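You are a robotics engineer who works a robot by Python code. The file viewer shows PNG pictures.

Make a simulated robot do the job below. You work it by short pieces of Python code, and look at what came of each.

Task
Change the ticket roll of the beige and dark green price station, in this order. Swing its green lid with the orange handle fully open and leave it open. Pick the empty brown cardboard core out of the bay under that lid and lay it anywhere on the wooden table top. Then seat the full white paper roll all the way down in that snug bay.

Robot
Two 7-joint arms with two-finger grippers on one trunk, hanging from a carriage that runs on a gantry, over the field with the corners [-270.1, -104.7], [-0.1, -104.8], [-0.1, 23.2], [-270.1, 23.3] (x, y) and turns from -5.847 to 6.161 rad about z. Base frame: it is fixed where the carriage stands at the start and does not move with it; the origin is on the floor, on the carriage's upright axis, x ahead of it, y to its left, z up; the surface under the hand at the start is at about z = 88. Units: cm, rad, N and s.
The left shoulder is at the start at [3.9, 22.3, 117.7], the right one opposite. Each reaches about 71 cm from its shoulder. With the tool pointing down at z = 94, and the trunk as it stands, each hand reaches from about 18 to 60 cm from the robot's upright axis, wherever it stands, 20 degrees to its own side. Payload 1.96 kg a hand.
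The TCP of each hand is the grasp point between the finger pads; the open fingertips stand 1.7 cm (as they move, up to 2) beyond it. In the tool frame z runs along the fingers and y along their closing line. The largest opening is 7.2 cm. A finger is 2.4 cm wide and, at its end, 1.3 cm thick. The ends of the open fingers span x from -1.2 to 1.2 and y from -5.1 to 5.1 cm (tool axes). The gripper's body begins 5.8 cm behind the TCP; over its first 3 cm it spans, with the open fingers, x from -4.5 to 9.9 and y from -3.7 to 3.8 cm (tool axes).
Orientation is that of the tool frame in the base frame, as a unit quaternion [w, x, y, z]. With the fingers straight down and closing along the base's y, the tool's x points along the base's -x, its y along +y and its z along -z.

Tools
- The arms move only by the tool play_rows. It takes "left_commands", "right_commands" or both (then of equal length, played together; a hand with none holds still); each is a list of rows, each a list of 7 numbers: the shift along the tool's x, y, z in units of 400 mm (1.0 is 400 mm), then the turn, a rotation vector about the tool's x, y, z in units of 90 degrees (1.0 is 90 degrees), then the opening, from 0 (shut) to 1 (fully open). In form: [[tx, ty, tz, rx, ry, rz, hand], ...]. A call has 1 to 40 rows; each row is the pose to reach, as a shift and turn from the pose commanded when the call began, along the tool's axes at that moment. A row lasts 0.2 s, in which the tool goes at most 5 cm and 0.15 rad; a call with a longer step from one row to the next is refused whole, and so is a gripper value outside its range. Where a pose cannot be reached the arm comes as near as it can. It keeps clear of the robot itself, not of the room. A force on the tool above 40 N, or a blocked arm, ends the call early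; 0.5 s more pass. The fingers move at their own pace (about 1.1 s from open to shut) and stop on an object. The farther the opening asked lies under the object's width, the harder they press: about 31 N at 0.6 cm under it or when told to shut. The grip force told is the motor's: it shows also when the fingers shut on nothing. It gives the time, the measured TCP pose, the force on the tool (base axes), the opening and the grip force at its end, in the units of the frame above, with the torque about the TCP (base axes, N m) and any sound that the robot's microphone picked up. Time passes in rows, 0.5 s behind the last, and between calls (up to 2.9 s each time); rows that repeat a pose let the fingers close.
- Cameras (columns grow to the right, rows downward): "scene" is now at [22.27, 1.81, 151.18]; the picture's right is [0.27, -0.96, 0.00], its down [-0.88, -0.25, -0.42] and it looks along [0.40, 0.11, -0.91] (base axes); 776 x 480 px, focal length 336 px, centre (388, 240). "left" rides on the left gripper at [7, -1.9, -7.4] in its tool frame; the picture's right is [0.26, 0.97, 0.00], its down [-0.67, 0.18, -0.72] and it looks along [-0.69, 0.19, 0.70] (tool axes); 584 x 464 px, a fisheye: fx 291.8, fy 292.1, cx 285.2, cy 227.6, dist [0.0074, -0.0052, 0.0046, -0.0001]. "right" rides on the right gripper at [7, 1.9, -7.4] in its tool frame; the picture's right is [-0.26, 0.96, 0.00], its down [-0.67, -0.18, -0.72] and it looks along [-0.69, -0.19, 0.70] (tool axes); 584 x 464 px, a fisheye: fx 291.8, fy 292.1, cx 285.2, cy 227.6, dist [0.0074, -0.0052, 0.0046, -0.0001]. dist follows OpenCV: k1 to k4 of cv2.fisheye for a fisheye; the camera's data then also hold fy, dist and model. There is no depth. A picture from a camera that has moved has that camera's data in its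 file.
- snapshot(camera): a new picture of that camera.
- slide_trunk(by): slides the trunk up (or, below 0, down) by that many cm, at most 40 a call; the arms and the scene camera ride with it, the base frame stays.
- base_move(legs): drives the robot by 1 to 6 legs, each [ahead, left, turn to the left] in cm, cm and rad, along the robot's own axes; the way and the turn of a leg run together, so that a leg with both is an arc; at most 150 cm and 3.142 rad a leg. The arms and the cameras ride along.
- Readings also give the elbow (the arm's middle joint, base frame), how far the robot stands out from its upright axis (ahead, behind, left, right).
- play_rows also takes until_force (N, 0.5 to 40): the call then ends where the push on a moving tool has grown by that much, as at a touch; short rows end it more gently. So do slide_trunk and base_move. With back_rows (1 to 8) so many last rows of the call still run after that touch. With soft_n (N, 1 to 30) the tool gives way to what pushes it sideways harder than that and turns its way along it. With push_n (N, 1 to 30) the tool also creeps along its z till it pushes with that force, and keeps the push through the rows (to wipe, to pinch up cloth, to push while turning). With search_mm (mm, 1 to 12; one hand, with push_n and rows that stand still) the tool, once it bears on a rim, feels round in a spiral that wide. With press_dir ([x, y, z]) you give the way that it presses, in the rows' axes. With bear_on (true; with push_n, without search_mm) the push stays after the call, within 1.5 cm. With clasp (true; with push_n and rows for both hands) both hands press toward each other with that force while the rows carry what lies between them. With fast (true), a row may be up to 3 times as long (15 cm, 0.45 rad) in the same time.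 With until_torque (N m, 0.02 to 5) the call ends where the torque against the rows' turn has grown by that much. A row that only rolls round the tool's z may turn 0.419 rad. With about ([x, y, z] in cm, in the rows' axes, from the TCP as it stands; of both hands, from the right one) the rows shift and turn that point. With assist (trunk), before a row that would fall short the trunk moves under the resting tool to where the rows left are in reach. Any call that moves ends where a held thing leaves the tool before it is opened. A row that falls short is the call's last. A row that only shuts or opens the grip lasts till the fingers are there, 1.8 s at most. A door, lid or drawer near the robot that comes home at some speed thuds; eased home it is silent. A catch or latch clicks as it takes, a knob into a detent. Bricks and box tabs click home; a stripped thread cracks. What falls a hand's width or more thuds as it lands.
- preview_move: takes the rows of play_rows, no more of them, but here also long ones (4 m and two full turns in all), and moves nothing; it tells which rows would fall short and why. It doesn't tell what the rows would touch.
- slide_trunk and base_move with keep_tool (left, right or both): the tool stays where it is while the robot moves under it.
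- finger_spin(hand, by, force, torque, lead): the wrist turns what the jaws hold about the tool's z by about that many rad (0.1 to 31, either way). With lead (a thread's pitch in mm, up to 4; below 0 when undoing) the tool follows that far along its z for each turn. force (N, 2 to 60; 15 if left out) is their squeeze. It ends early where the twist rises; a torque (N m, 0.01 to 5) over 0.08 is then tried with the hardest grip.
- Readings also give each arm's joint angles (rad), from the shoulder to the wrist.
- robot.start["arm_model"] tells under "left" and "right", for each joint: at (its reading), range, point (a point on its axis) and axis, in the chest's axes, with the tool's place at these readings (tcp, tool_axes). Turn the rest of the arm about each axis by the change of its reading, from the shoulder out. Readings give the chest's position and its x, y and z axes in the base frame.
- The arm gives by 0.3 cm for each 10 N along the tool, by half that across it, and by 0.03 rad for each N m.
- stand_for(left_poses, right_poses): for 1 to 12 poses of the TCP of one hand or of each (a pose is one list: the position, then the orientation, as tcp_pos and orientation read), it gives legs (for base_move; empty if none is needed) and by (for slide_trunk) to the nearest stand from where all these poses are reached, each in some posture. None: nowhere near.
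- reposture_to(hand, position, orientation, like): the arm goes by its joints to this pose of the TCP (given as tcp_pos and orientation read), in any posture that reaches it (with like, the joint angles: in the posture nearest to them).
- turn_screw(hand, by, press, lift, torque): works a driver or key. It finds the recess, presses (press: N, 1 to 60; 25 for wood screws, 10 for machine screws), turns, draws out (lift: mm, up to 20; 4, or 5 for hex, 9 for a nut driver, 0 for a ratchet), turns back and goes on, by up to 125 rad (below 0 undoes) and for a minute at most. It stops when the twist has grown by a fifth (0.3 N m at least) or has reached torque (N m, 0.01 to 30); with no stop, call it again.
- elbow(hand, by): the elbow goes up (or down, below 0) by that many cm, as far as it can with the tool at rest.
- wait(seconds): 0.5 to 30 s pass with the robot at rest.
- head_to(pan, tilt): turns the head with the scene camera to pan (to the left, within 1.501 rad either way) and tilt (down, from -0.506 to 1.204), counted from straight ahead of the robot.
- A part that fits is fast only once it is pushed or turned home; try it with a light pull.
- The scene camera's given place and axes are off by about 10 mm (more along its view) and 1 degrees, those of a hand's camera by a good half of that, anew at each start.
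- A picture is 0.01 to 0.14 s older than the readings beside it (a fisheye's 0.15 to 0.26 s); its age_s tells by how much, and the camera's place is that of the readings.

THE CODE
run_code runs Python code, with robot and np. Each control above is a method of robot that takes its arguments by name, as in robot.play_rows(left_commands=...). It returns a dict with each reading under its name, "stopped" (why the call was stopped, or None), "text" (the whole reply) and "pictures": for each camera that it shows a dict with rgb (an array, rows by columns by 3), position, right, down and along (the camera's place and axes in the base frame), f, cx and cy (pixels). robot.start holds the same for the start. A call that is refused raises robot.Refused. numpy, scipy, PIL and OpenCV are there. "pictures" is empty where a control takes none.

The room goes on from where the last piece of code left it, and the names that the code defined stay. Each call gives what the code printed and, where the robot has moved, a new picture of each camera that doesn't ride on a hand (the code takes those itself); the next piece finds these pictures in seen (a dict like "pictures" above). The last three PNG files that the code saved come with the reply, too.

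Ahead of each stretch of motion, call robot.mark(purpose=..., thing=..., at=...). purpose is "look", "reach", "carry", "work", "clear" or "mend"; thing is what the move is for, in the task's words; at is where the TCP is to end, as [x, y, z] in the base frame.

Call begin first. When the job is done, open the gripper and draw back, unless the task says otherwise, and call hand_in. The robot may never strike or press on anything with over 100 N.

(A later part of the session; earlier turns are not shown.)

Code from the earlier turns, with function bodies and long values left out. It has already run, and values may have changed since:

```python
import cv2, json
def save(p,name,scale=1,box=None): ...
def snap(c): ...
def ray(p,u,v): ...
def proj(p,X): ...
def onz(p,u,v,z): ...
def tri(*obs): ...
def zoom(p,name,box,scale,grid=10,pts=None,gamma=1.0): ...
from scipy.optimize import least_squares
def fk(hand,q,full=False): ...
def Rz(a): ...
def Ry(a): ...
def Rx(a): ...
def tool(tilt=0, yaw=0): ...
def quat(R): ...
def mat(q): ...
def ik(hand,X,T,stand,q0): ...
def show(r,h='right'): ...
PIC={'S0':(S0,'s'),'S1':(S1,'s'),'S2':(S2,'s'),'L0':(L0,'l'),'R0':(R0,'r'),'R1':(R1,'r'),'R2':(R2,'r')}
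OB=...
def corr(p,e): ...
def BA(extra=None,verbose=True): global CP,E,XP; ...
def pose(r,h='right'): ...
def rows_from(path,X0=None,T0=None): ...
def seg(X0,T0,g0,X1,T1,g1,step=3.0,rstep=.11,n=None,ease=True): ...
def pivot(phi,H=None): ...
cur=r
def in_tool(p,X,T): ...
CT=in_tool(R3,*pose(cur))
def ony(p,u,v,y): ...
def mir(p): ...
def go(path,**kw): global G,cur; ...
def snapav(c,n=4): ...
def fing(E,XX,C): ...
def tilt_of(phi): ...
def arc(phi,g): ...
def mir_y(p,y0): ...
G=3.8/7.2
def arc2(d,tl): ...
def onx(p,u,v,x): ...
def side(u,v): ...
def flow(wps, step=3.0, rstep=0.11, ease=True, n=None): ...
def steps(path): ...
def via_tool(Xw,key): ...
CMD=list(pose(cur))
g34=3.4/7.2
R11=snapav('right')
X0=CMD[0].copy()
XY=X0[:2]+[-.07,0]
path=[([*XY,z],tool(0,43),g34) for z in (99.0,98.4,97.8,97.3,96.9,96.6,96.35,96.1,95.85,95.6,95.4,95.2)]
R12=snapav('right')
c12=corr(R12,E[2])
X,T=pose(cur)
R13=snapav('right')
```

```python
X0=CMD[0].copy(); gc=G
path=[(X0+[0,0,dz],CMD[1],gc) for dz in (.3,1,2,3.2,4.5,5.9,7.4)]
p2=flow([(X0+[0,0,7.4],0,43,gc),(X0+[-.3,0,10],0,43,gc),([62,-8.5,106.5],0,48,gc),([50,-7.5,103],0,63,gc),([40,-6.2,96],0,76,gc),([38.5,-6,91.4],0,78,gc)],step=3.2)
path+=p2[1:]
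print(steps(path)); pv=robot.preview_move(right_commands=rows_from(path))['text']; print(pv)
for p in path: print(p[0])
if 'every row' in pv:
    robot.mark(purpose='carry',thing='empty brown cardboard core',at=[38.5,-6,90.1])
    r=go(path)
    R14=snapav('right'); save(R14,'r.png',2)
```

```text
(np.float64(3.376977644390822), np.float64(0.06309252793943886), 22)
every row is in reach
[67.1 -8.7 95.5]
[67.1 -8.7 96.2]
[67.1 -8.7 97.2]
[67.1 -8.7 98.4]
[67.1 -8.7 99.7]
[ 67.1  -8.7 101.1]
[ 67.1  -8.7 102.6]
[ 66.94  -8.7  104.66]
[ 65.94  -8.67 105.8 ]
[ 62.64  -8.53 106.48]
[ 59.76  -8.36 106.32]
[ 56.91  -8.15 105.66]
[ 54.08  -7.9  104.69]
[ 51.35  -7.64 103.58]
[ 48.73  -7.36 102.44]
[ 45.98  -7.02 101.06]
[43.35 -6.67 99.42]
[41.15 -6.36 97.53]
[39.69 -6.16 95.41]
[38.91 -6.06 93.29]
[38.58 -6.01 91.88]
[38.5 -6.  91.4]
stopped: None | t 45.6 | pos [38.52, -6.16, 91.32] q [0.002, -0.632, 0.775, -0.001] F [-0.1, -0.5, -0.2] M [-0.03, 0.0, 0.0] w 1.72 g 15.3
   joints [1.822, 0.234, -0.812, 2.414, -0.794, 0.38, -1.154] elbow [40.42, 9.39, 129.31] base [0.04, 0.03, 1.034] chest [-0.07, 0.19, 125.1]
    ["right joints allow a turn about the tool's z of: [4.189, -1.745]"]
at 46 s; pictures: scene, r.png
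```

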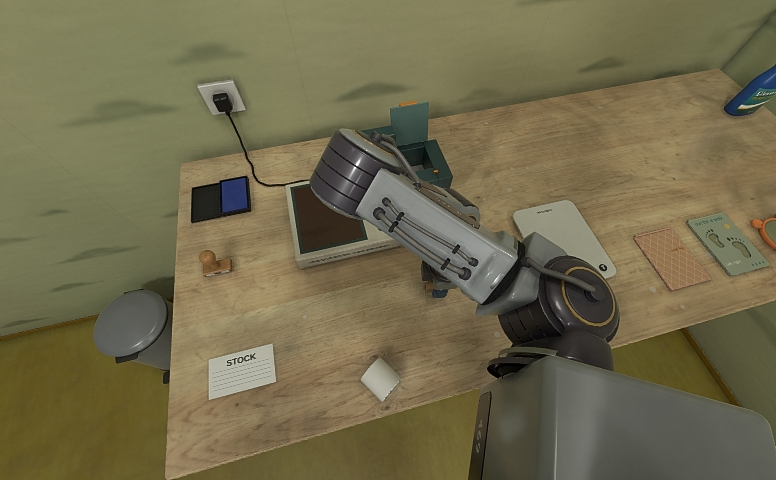

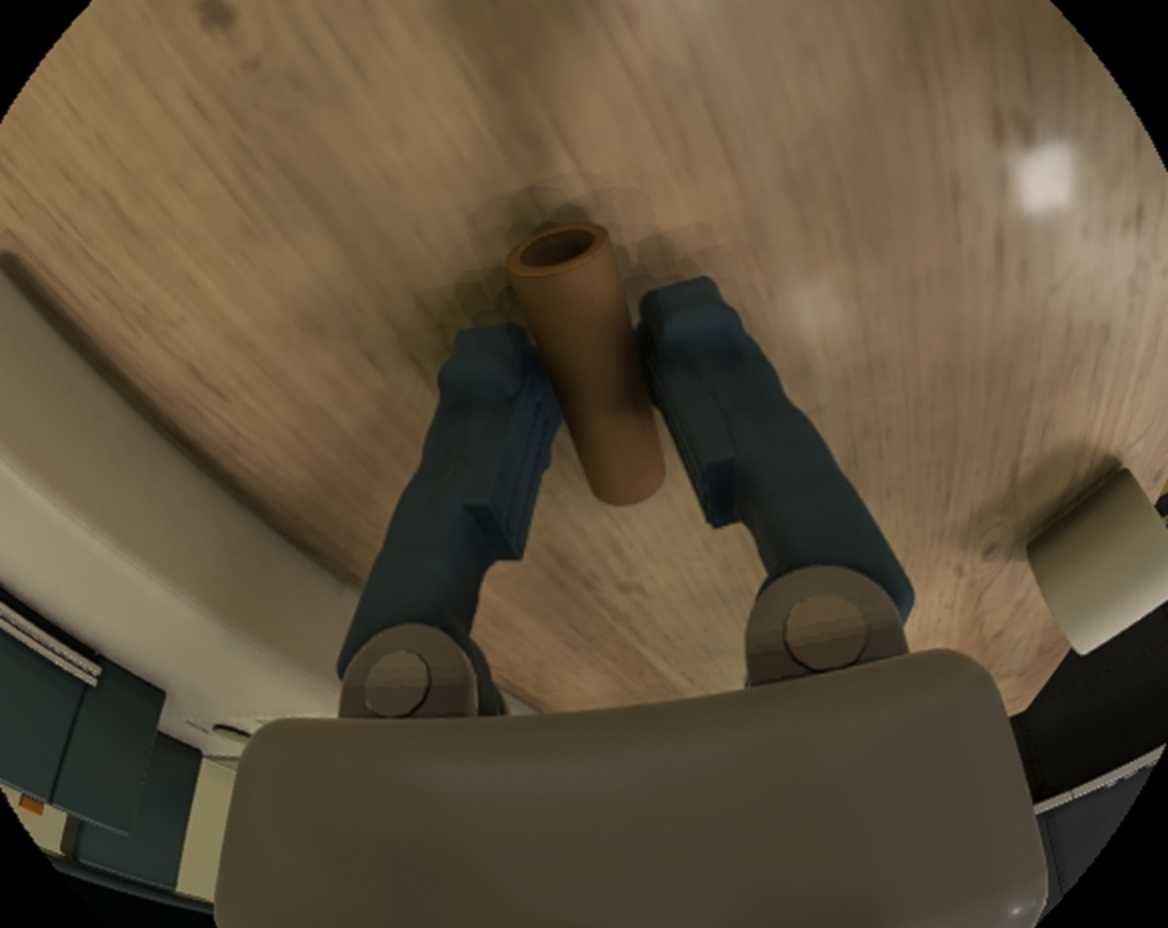

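```python
X0=CMD[0].copy()
path=[([X0[0],X0[1],z],CMD[1],gc) for z in (91.0,90.7,90.45,90.25,90.05,89.85,89.65)]
r=go(path,until_force=2)
R15=snapav('right'); save(R15,'r.png',2)
```

```text
stopped: stopped in row 7 (right hand): the force on the tool changed by as much as was asked; the commanded pose now lies on the row's line, as far along as the tool got | t 47.4 | pos [38.75, -6.08, 90.06] q [0.001, -0.632, 0.775, 0.0] F [0.4, -0.2, 0.6] M [-0.01, 0.05, 0.01] w 1.72 g 15.3
   joints [1.782, 0.241, -0.773, 2.374, -0.778, 0.4, -1.121] elbow [40.38, 9.06, 128.51] base [0.04, 0.03, 1.034] chest [-0.06, 0.18, 125.1]
    ["right joints allow a turn about the tool's z of: [4.189, -1.92]", "stopped in row 7 (right hand): the force on the tool changed by as much as was asked; the commanded pose now lies on the row's line, as far along as the tool got"]
at 47 s; pictures: scene, r.png
```

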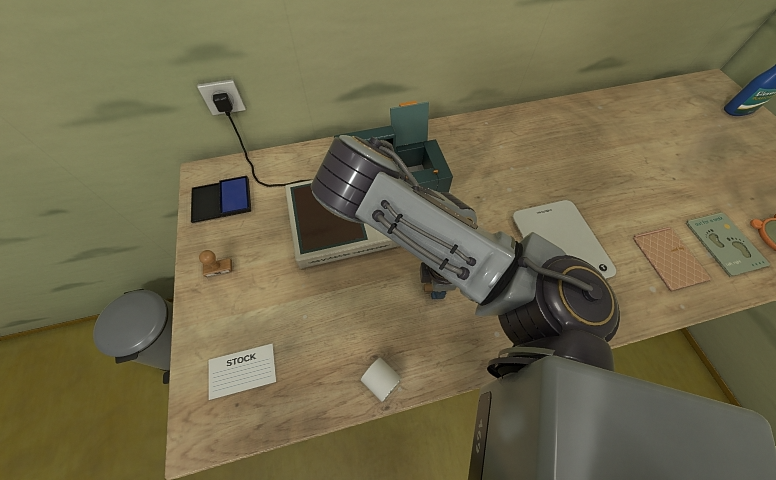

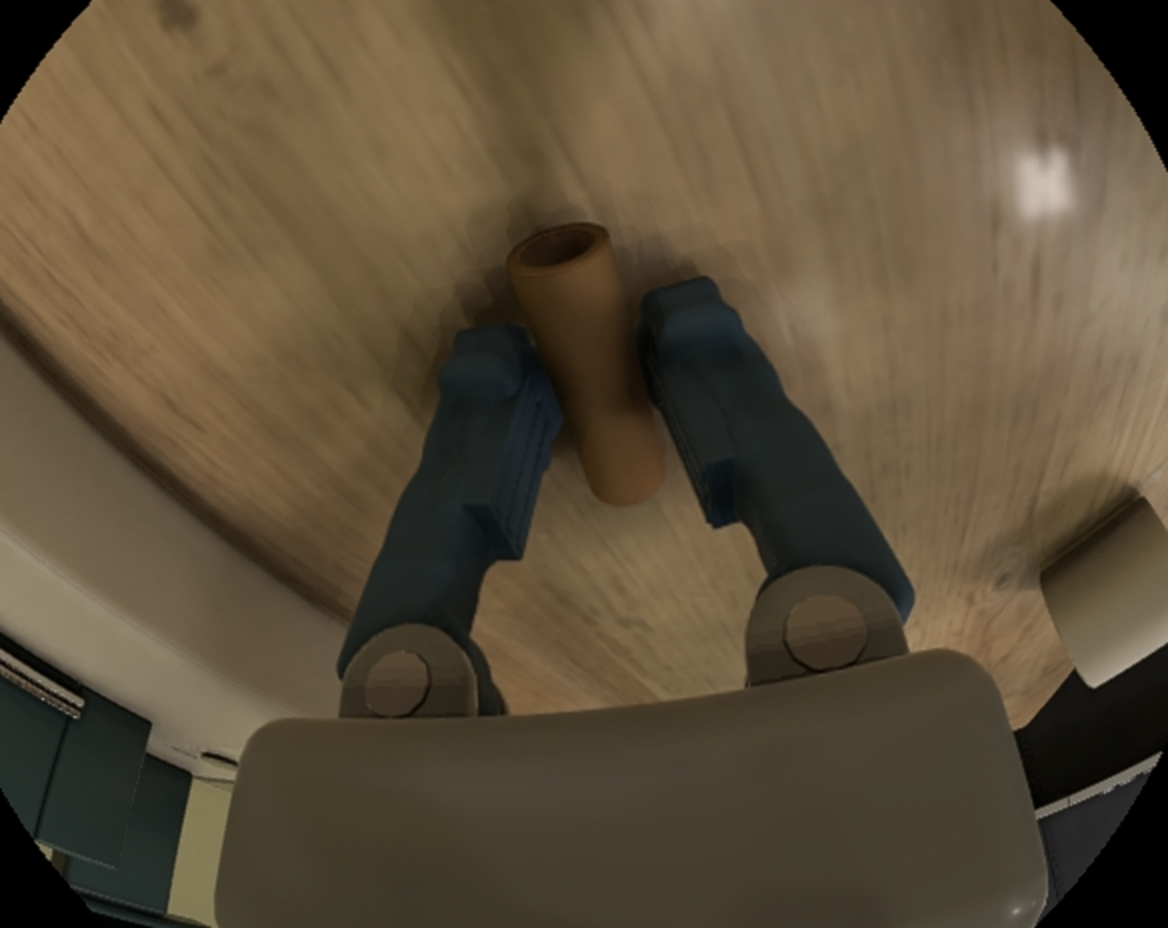

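```python
CMD=[np.array(cur['right_tcp_pos']),tool(0,78.3)]
robot.mark(purpose='clear',thing='empty brown cardboard core',at=[38.7,-6.1,101])
r=go([(CMD[0],CMD[1],g/7.2) for g in (1.9,2.6,3.6)])
r=robot.slide_trunk(by=11); cur=r; show(r); CMD=list(pose(cur))
R16=snapav('right'); save(R16,'r.png',2)
st=(-.1,.1,1.037,136.1); q=np.array(cur['right_joint angles'])
for X,T in [([23.2,10.9,99],tool(0,122)),([23.2,10.9,94],tool(0,122)),([23.2,10.9,104],tool(0,122)),([40,3,108],tool(0,108)),([66.8,-8.7,108],tool(0,90)),([66.8,-8.7,101],tool(0,90))]:
    q,e=ik('right',X,T,st,q); print(X,q,round(e,2))
```

```text
stopped: None | t 48.1 | pos [38.75, -6.09, 90.05] q [0.0, -0.632, 0.775, -0.001] F [0.4, 0.9, 0.0] M [0.0, 0.0, -0.03] w 3.54 g 0.0
   joints [1.782, 0.241, -0.773, 2.374, -0.778, 0.4, -1.121] elbow [40.38, 9.06, 128.51] base [0.04, 0.03, 1.034] chest [-0.06, 0.18, 125.1]
    ["right joints allow a turn about the tool's z of: [4.189, -1.92]"]
stopped: None | t 50.1 | pos [38.63, -6.02, 101.14] q [0.0, -0.632, 0.775, -0.001] F [0.5, -1.8, -0.2] M [0.02, -0.02, 0.01] w 3.54 g 0.1
   joints [1.782, 0.246, -0.768, 2.37, -0.77, 0.401, -1.119] elbow [40.5, 9.33, 139.34] base [0.04, 0.03, 1.034] chest [-0.03, -0.04, 136.05]
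[23.2, 10.9, 99] [ 1.88 -0.05  0.39  2.28  0.38  0.35 -0.78] 0.0
[23.2, 10.9, 94] [ 1.62  0.1   0.48  2.1   0.53  0.42 -0.93] 0.0
[23.2, 10.9, 104] [ 1.93  0.24  0.68  2.42  0.75  0.29 -0.77] 0.0
[40, 3, 108] [ 2.53  0.62 -0.24  2.41  0.34  0.05 -1.41] 0.0
[66.8, -8.7, 108] [ 2.3   0.96 -0.56  1.22  0.09 -0.74 -1.65] 0.0
[66.8, -8.7, 101] [ 1.89  1.03 -0.29  1.05 -0.02 -0.69 -1.58] 0.0
at 50 s; pictures: scene, r.png
```

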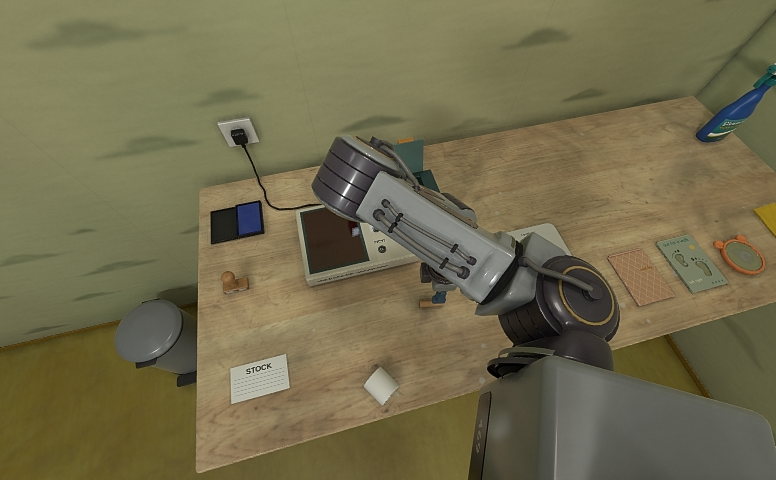

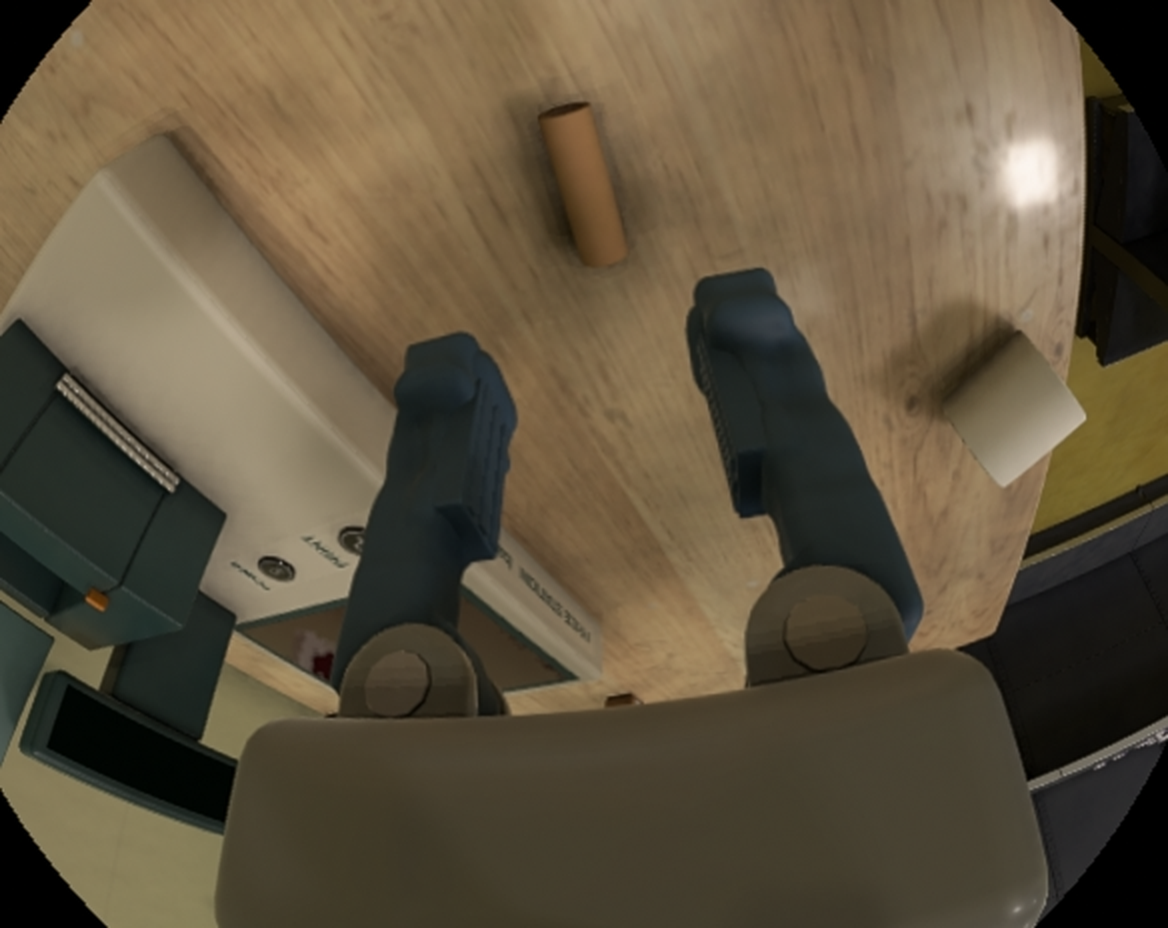

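```python
path=flow([(CMD[0],0,78.3,G),([33.5,4.2,99.8],0,100,.8),([23.2,10.9,98.3],0,122,1)],step=3.0)
print(steps(path)); pv=robot.preview_move(right_commands=rows_from(path))['text']; print(pv)
if 'every row' in pv:
    robot.mark(purpose='reach',thing='full white paper roll',at=[23.2,10.9,94.1])
    r=go(path)
    R17=snapav('right'); save(R17,'r.png',2)
```

```text
(np.float64(2.8342571842105815), np.float64(0.08936254283861784), 11)
every row is in reach
stopped: None | t 52.6 | pos [23.26, 10.75, 98.32] q [-0.002, 0.874, -0.486, 0.0] F [-1.0, -0.5, -0.1] M [0.01, -0.03, 0.03] w 6.97 g 0.0
   joints [1.929, -0.264, 0.236, 2.272, 0.14, 0.354, -0.712] elbow [27.15, 16.95, 142.03] base [0.04, 0.03, 1.034] chest [-0.09, -0.03, 135.96]
    ["right joints allow a turn about the tool's z of: [3.84, -2.269]"]
at 53 s; pictures: scene, r.png
```

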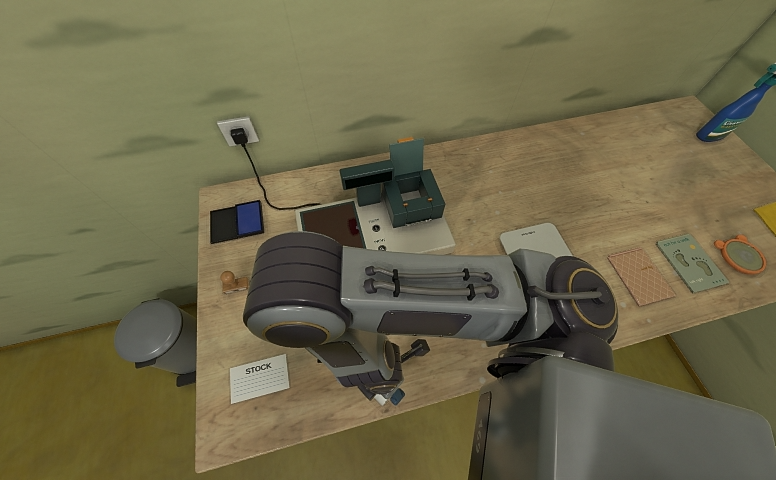

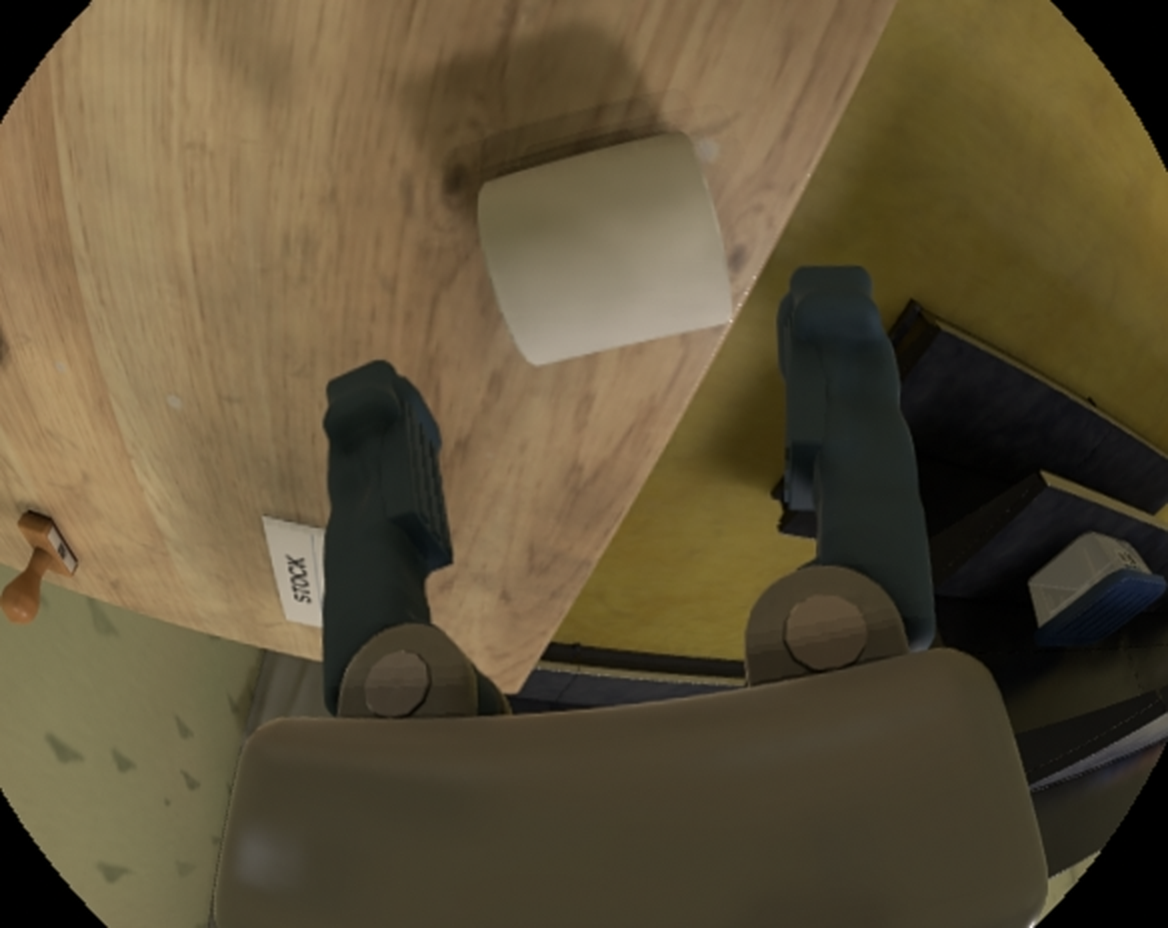

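```python
def projN(p,Xs):
    d=Xs-p['position']; c=np.c_[d@p['right'],d@p['down'],d@p['along']]
    if p.get('model')=='fisheye':
        r=np.hypot(c[:,0],c[:,1]); t=np.arctan2(r,c[:,2]);k=p['dist']
        td=t*(1+k[0]*t**2+k[1]*t**4+k[2]*t**6+k[3]*t**8)
        return np.c_[p['cx']+p['f']*td*c[:,0]/r,p['cy']+p['fy']*td*c[:,1]/r]
    return np.c_[p['cx']+p['f']*c[:,0]/c[:,2],p['cy']+p['f']*c[:,1]/c[:,2]]
def cyl_pts(C,ax,r,L,n=90,m=9):
    u=np.cross(ax,[0,0,1.]);u/=np.linalg.norm(u);v=np.cross(u,ax); a=np.linspace(0,2*np.pi,n,endpoint=False)
    ring=r*(np.outer(np.cos(a),u)+np.outer(np.sin(a),v))
    return np.vstack([C+ring+ax*s for s in np.linspace(-L/2,L/2,m)])
from scipy.spatial import ConvexHull
def hull_d(p,P3,uv):
    h=ConvexHull(projN(p,P3)); return (np.array(uv)@h.equations[:,:2].T+h.equations[:,2]).max(1)
def from_tool(ct,X,T):
    q=dict(ct); q['position']=X+T@ct['position']
    for k in ('right','down','along'): q[k]=T@ct[k]
    return q
zoom(R17,'r.png',(225,50,380,195),7,gamma=.8); zoom(R16,'r2.png',(460,155,555,255),10,gamma=.8)
```

```text
at 53 s; pictures: r.png, r2.png
```

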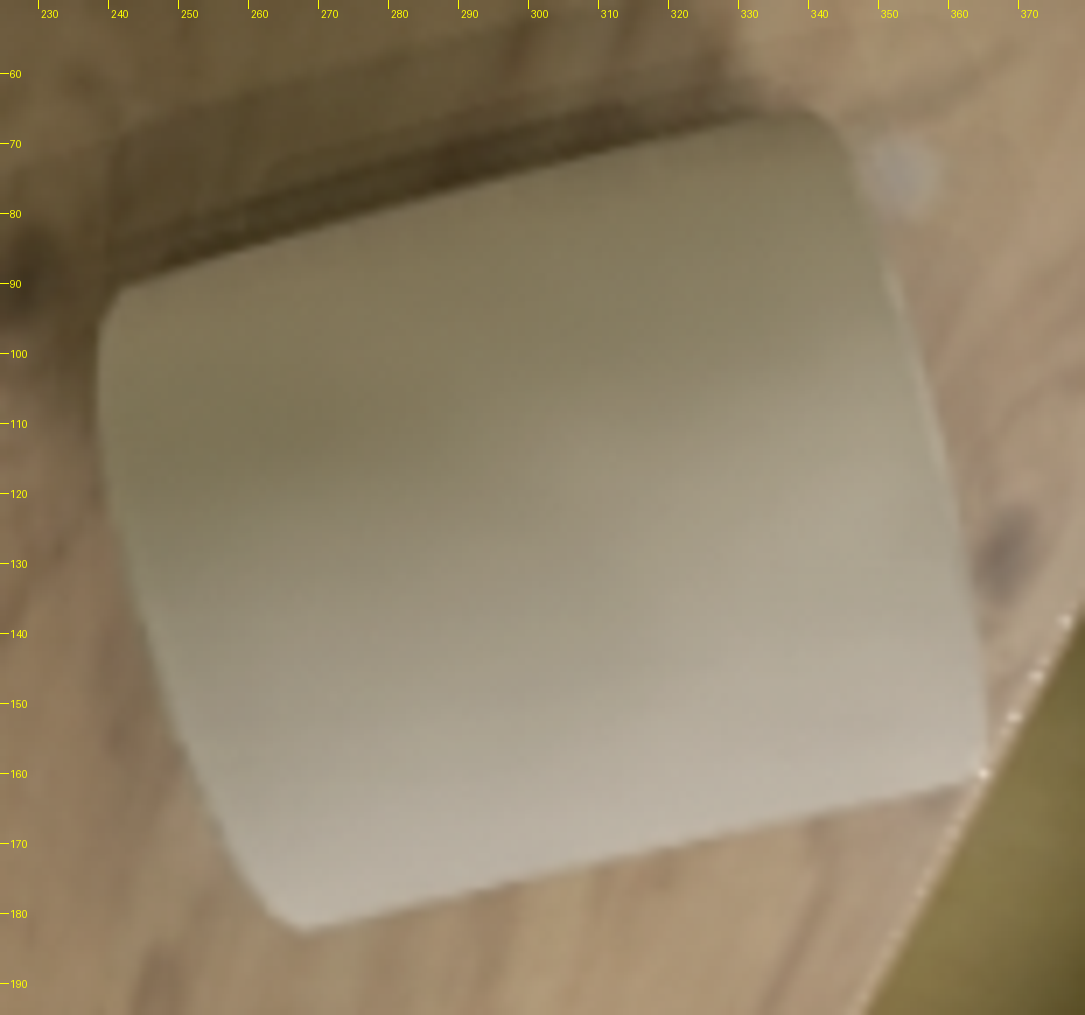

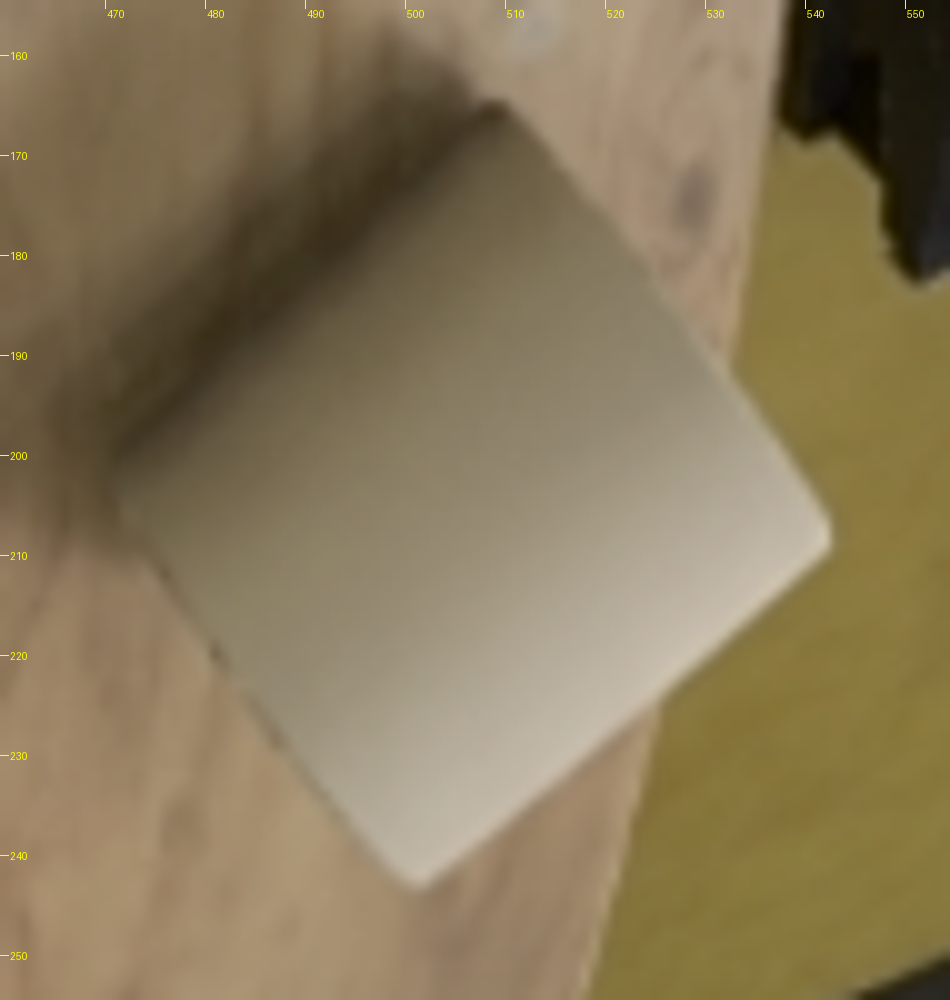

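```python
o17=[(242,90.7),(260,84.7),(280,79),(300,73.5),(320,68.5),(338,65.5),(344,69),(348,78),(355,97),(361,121),(364.5,142),(365.3,157),(350,164),(320,170.3),(290,177),(268,182.7),(261,178.5),(252,160),(245,139),(240,119),(238.3,100)]
o16=[(509,164.5),(516,171.5),(524,181),(533,192),(541,204.5),(542.7,208.5),(526,224),(512,235.3),(501.5,243.5),(496,239.5),(486,227),(476,212),(471.5,204),(480,192.5),(495,177.5)]
X,T=pose(cur); c17=from_tool(corr(CT,E[2]),X,T); c17b=corr(R17,E[2]); c16=corr(R16,E[2])
print(c17['position'],c17b['position'])
def fit(views,zt=87.7,free=False):
    def f(x):
        ax=np.array([np.cos(x[2]),np.sin(x[2]),0]); P3=cyl_pts(np.array([x[0],x[1],(x[5] if free else zt)+x[3]]),ax,x[3],x[4],m=2)
        res=[]
        for p,o in views:
            # undistort to pinhole about the view's mean ray
            D=np.array([ray(p,*uv)[1] for uv in o]); a=D.mean(0);a/=np.linalg.norm(a); b=np.cross(a,[0,0,1.]);b/=np.linalg.norm(b); e=np.cross(a,b)
            q=dict(position=p['position'],right=b,down=e,along=a,f=292.,cx=0,cy=0)
            res+=list(hull_d(q,P3,projN(q,p['position']+D)))
        return np.array(res+[(x[5]-zt)*.1])
    s=least_squares(f,[23.2,10.9,.56,2.75,5.7,zt],diff_step=1e-4); return s.x,np.degrees(s.x[2]),np.sqrt(np.mean(s.fun**2))
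print(fit([(c17,o17)]));print(fit([(c17b,o17)]));print(fit([(c16,o16)]));print(fit([(c17b,o17),(c16,o16)],free=True))
```

```text
[ 25.75   4.32 105.74] [ 25.83   4.45 105.84]
(array([22.62, 10.95,  0.59,  2.82,  5.64, 87.7 ]), np.float64(33.57314354365705), np.float64(0.33998571197185384))
(array([22.66, 11.1 ,  0.58,  2.83,  5.67, 87.7 ]), np.float64(33.48162090793047), np.float64(0.32693085988952425))
(array([22.9 , 10.86,  0.57,  2.79,  5.65, 87.7 ]), np.float64(32.74569753001422), np.float64(0.24457066848527456))
(array([22.59, 11.25,  0.59,  2.89,  5.8 , 87.28]), np.float64(33.64676458904921), np.float64(0.44161625296413615))
at 53 s; pictures: none, as the robot has not moved
```

```python
CMD=list(pose(cur))
path=flow([(CMD[0],0,121.9,1),([22.72,10.95,96.0],0,123.2,1),([22.68,10.95,94.05],0,123.3,1)],step=1.2)
robot.mark(purpose='reach',thing='full white paper roll',at=[22.68,10.95,94.05])
r=go(path,until_force=4)
R18=snapav('right'); zoom(R18,'r.png',(130,60,490,330),4,grid=10,gamma=.8)
```

```text
stopped: None | t 55.0 | pos [22.68, 11.21, 94.21] q [-0.003, 0.879, -0.477, -0.002] F [0.1, 0.1, -0.3] M [0.0, 0.03, -0.03] w 6.97 g 0.1
   joints [1.733, -0.187, 0.276, 2.117, 0.258, 0.375, -0.789] elbow [29.35, 16.96, 136.99] base [0.04, 0.03, 1.034] chest [-0.08, -0.04, 135.65]
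    ["right joints allow a turn about the tool's z of: [4.189, -2.269]"]
at 55 s; pictures: scene, r.png
```

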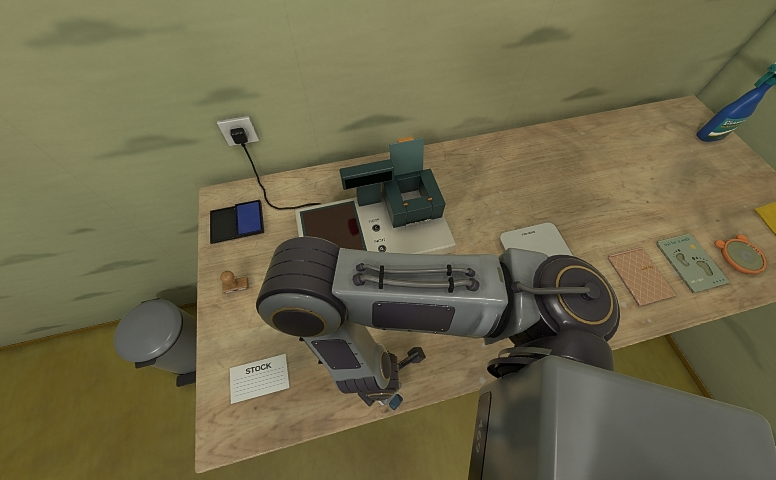

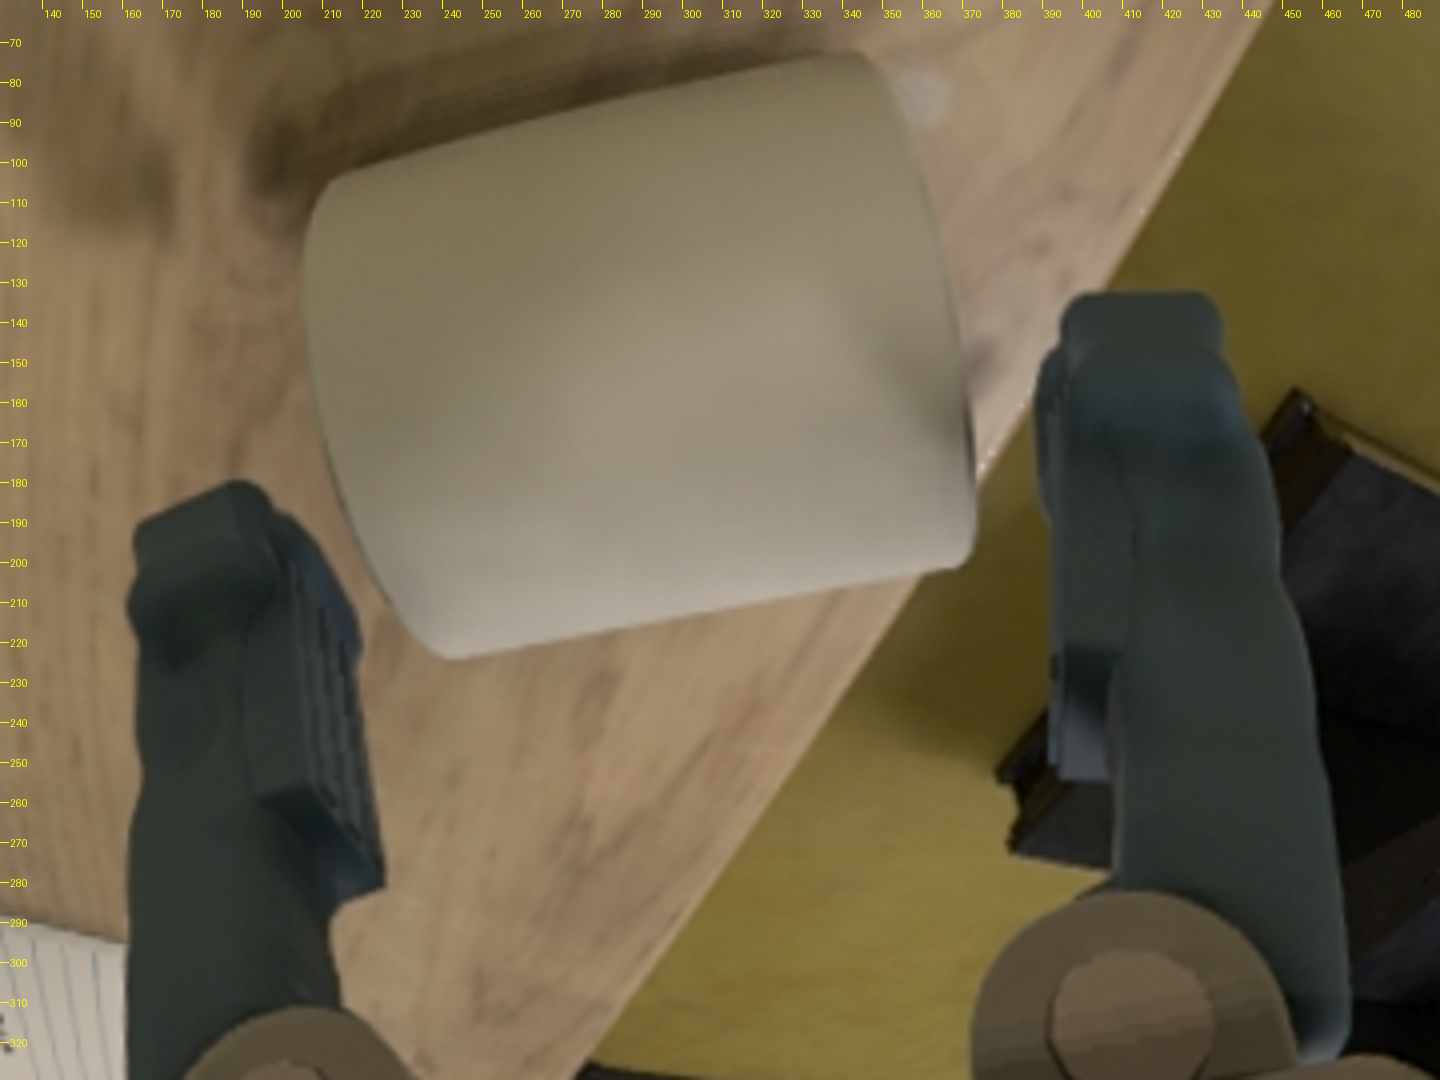

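```python
o18=[(212,105),(230,98.5),(260,89),(300,78.5),(330,72.5),(344,72),(351,80),(359,101),(366,130),(371,158),(373.5,185),(371.5,200),(350,204.5),(300,213.5),(260,221.5),(242,224.5),(232,219),(220,200),(211,172),(205.5,145),(205,122)]
def fit_tool(o,r=None,L=None,x0=(0,0,3.5)):
    p=corr(CT,E[2])
    D=np.array([ray(p,*uv)[1] for uv in o]); a=D.mean(0);a/=np.linalg.norm(a); b=np.cross(a,[0,0,1.]);b/=np.linalg.norm(b); e=np.cross(a,b)
    q=dict(position=p['position'],right=b,down=e,along=a,f=292.,cx=0,cy=0); uv=projN(q,p['position']+D)
    def f(x):
        ax=np.array([x[3],1,x[4]]);ax/=np.linalg.norm(ax)
        return hull_d(q,cyl_pts(x[:3],ax,x[5],L,m=2),uv)
    s=least_squares(f,[x0[0]+.01,x0[1]+.01,x0[2],.01,.01,2.8]); return s.x,np.degrees(s.x[3:5]),np.sqrt(np.mean(s.fun**2))
print(fit_tool(o18,L=5.7))
X,T=pose(cur); c18=from_tool(corr(CT,E[2]),X,T); print(fit([(c18,o18)]))
```

```text
(array([ 0.35, -0.06,  3.78, -0.  ,  0.01,  2.88]), array([-0.04,  0.39]), np.float64(0.5533755145964587))
(array([22.93, 10.9 ,  0.58,  2.85,  5.65, 87.7 ]), np.float64(33.01301125562246), np.float64(0.5311734908385519))
at 55 s; pictures: none, as the robot has not moved
```

```python
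CMD=list(pose(cur)); Xg=CMD[0]+CMD[1]@np.array([.28,-.05,.15]); Tg=CMD[1]
r=go([(Xg,Tg,6.7/7.2),(Xg,Tg,6.3/7.2),(Xg,Tg,5.8/7.2),(Xg,Tg,5.2/7.2),(Xg,Tg,5.2/7.2)])
R19=snapav('right'); zoom(R19,'r.png',(130,60,490,330),4,grid=10,gamma=.8)
path=flow([(CMD[0],0,123,G),(CMD[0]+[.2,0,3.5],0,123,G),([31,8.5,102],0,116,G),([44,1.5,106],0,103,G),([58,-6,108.5],0,93,G),([66,-8.6,108.2],0,90,G),([66.85,-8.7,107],0,90,G)],step=3.0)
print(steps(path)); pv=robot.preview_move(right_commands=rows_from(path))['text']; print(pv)
for p in path: print(p[0])
```

```text
stopped: None | t 56.7 | pos [22.91, 10.97, 93.9] q [-0.003, 0.879, -0.477, -0.002] F [-0.1, 0.3, 0.4] M [-0.03, 0.0, 0.01] w 5.66 g 18.3
   joints [1.726, -0.182, 0.265, 2.115, 0.253, 0.38, -0.798] elbow [29.58, 16.71, 136.82] base [0.04, 0.03, 1.034] chest [-0.08, -0.04, 135.65]
    ["right joints allow a turn about the tool's z of: [4.189, -2.269]"]
(np.float64(3.327882559345433), np.float64(0.04627549433196155), 24)
every row is in reach
[22.88 11.   94.39]
[22.9  11.   95.39]
[23.   11.   96.88]
[23.4  10.94 98.33]
[25.29 10.4  99.76]
[ 28.24   9.48 100.99]
[ 31.05   8.48 102.02]
[ 33.43   7.43 102.94]
[ 35.82   6.19 103.76]
[ 38.21   4.82 104.51]
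[ 40.62   3.41 105.17]
[ 43.03   2.03 105.78]
[ 45.45   0.7  106.34]
[ 47.87  -0.69 106.94]
[ 50.29  -2.1  107.51]
[ 52.73  -3.48 108.  ]
[ 55.22  -4.76 108.35]
[ 57.75  -5.9  108.5 ]
[ 60.53  -6.97 108.48]
[ 63.23  -7.9  108.41]
[ 65.12  -8.43 108.29]
[ 66.19  -8.63 108.1 ]
[ 66.7   -8.69 107.3 ]
[ 66.85  -8.7  107.  ]
at 57 s; pictures: scene, r.png
```

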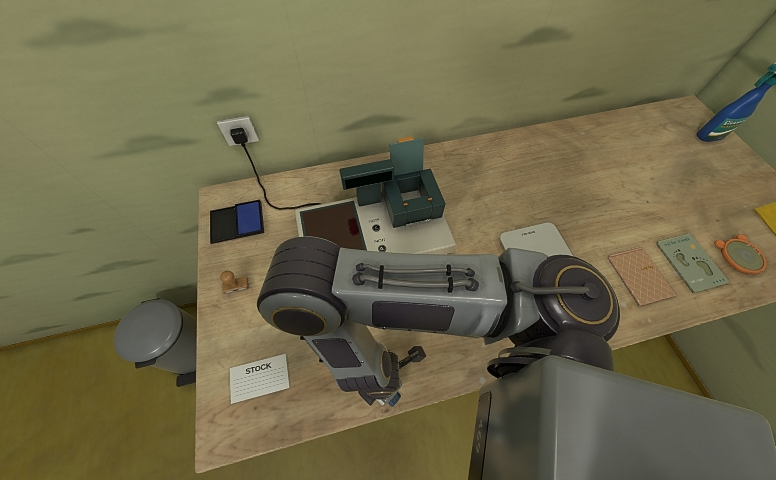

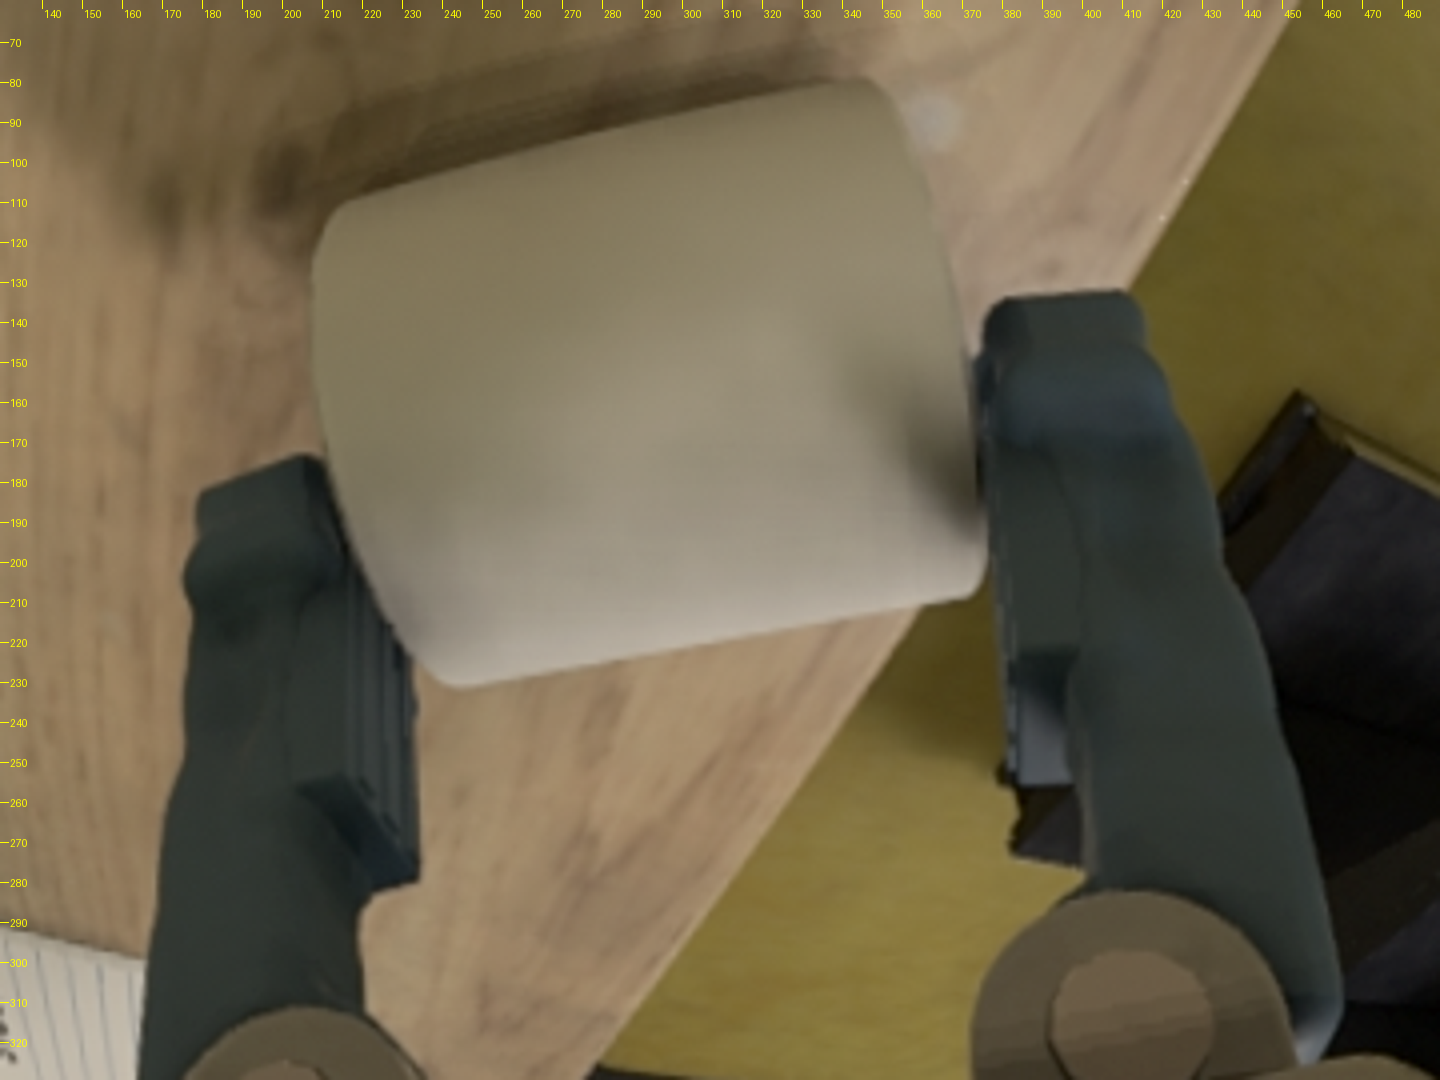

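```python
robot.mark(purpose='carry',thing='full white paper roll',at=[66.85,-8.7,101.2])
r=go(path[:3])
R20=snapav('right',2)
g0=cv2.cvtColor(R19['rgb'],cv2.COLOR_RGB2GRAY).astype(float); g1=cv2.cvtColor(R20['rgb'],cv2.COLOR_RGB2GRAY).astype(float)
def edge(g): return [int(205+np.argmin(np.diff(g[205:245,u]))) for u in (260,290,320)]
print(edge(g0),edge(g1))
zoom(R20,'r0.png',(130,60,490,330),3,grid=10,gamma=.8)
if r['stopped'] is None and r['right_grasp_force']>14 and max(abs(a-b) for a,b in zip(edge(g0),edge(g1)))<=3:
    r=go(path[3:])
    R21=snapav('right'); save(R21,'r.png',2); S21=snapav('scene'); zoom(S21,'s.png',(365,110,480,235),8,gamma=.7)
```

```text
stopped: None | t 57.8 | pos [22.99, 11.01, 96.81] q [0.004, 0.879, -0.476, 0.0] F [-0.4, 1.4, -1.7] M [-0.02, 0.01, 0.0] w 5.66 g 17.9
   joints [1.845, -0.166, 0.297, 2.215, 0.257, 0.351, -0.78] elbow [29.29, 16.22, 140.14] base [0.04, 0.03, 1.034] chest [-0.09, -0.04, 135.64]
    ["right joints allow a turn about the tool's z of: [4.014, -2.269]"]
[228, 223, 217] [228, 223, 217]
stopped: None | t 62.5 | pos [66.93, -8.4, 107.04] q [0.003, 0.71, -0.705, 0.002] F [-0.5, 1.5, -0.4] M [0.02, 0.0, -0.01] w 5.66 g 18.3
   joints [2.18, 0.911, -0.607, 1.187, -0.122, -0.738, -1.499] elbow [46.44, -7.04, 142.37] base [0.04, 0.03, 1.034] chest [-0.08, -0.04, 136.08]
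    ["right joints allow a turn about the tool's z of: [5.585, -2.618]"]
at 63 s; pictures: scene, r0.png, r.png, s.png
```

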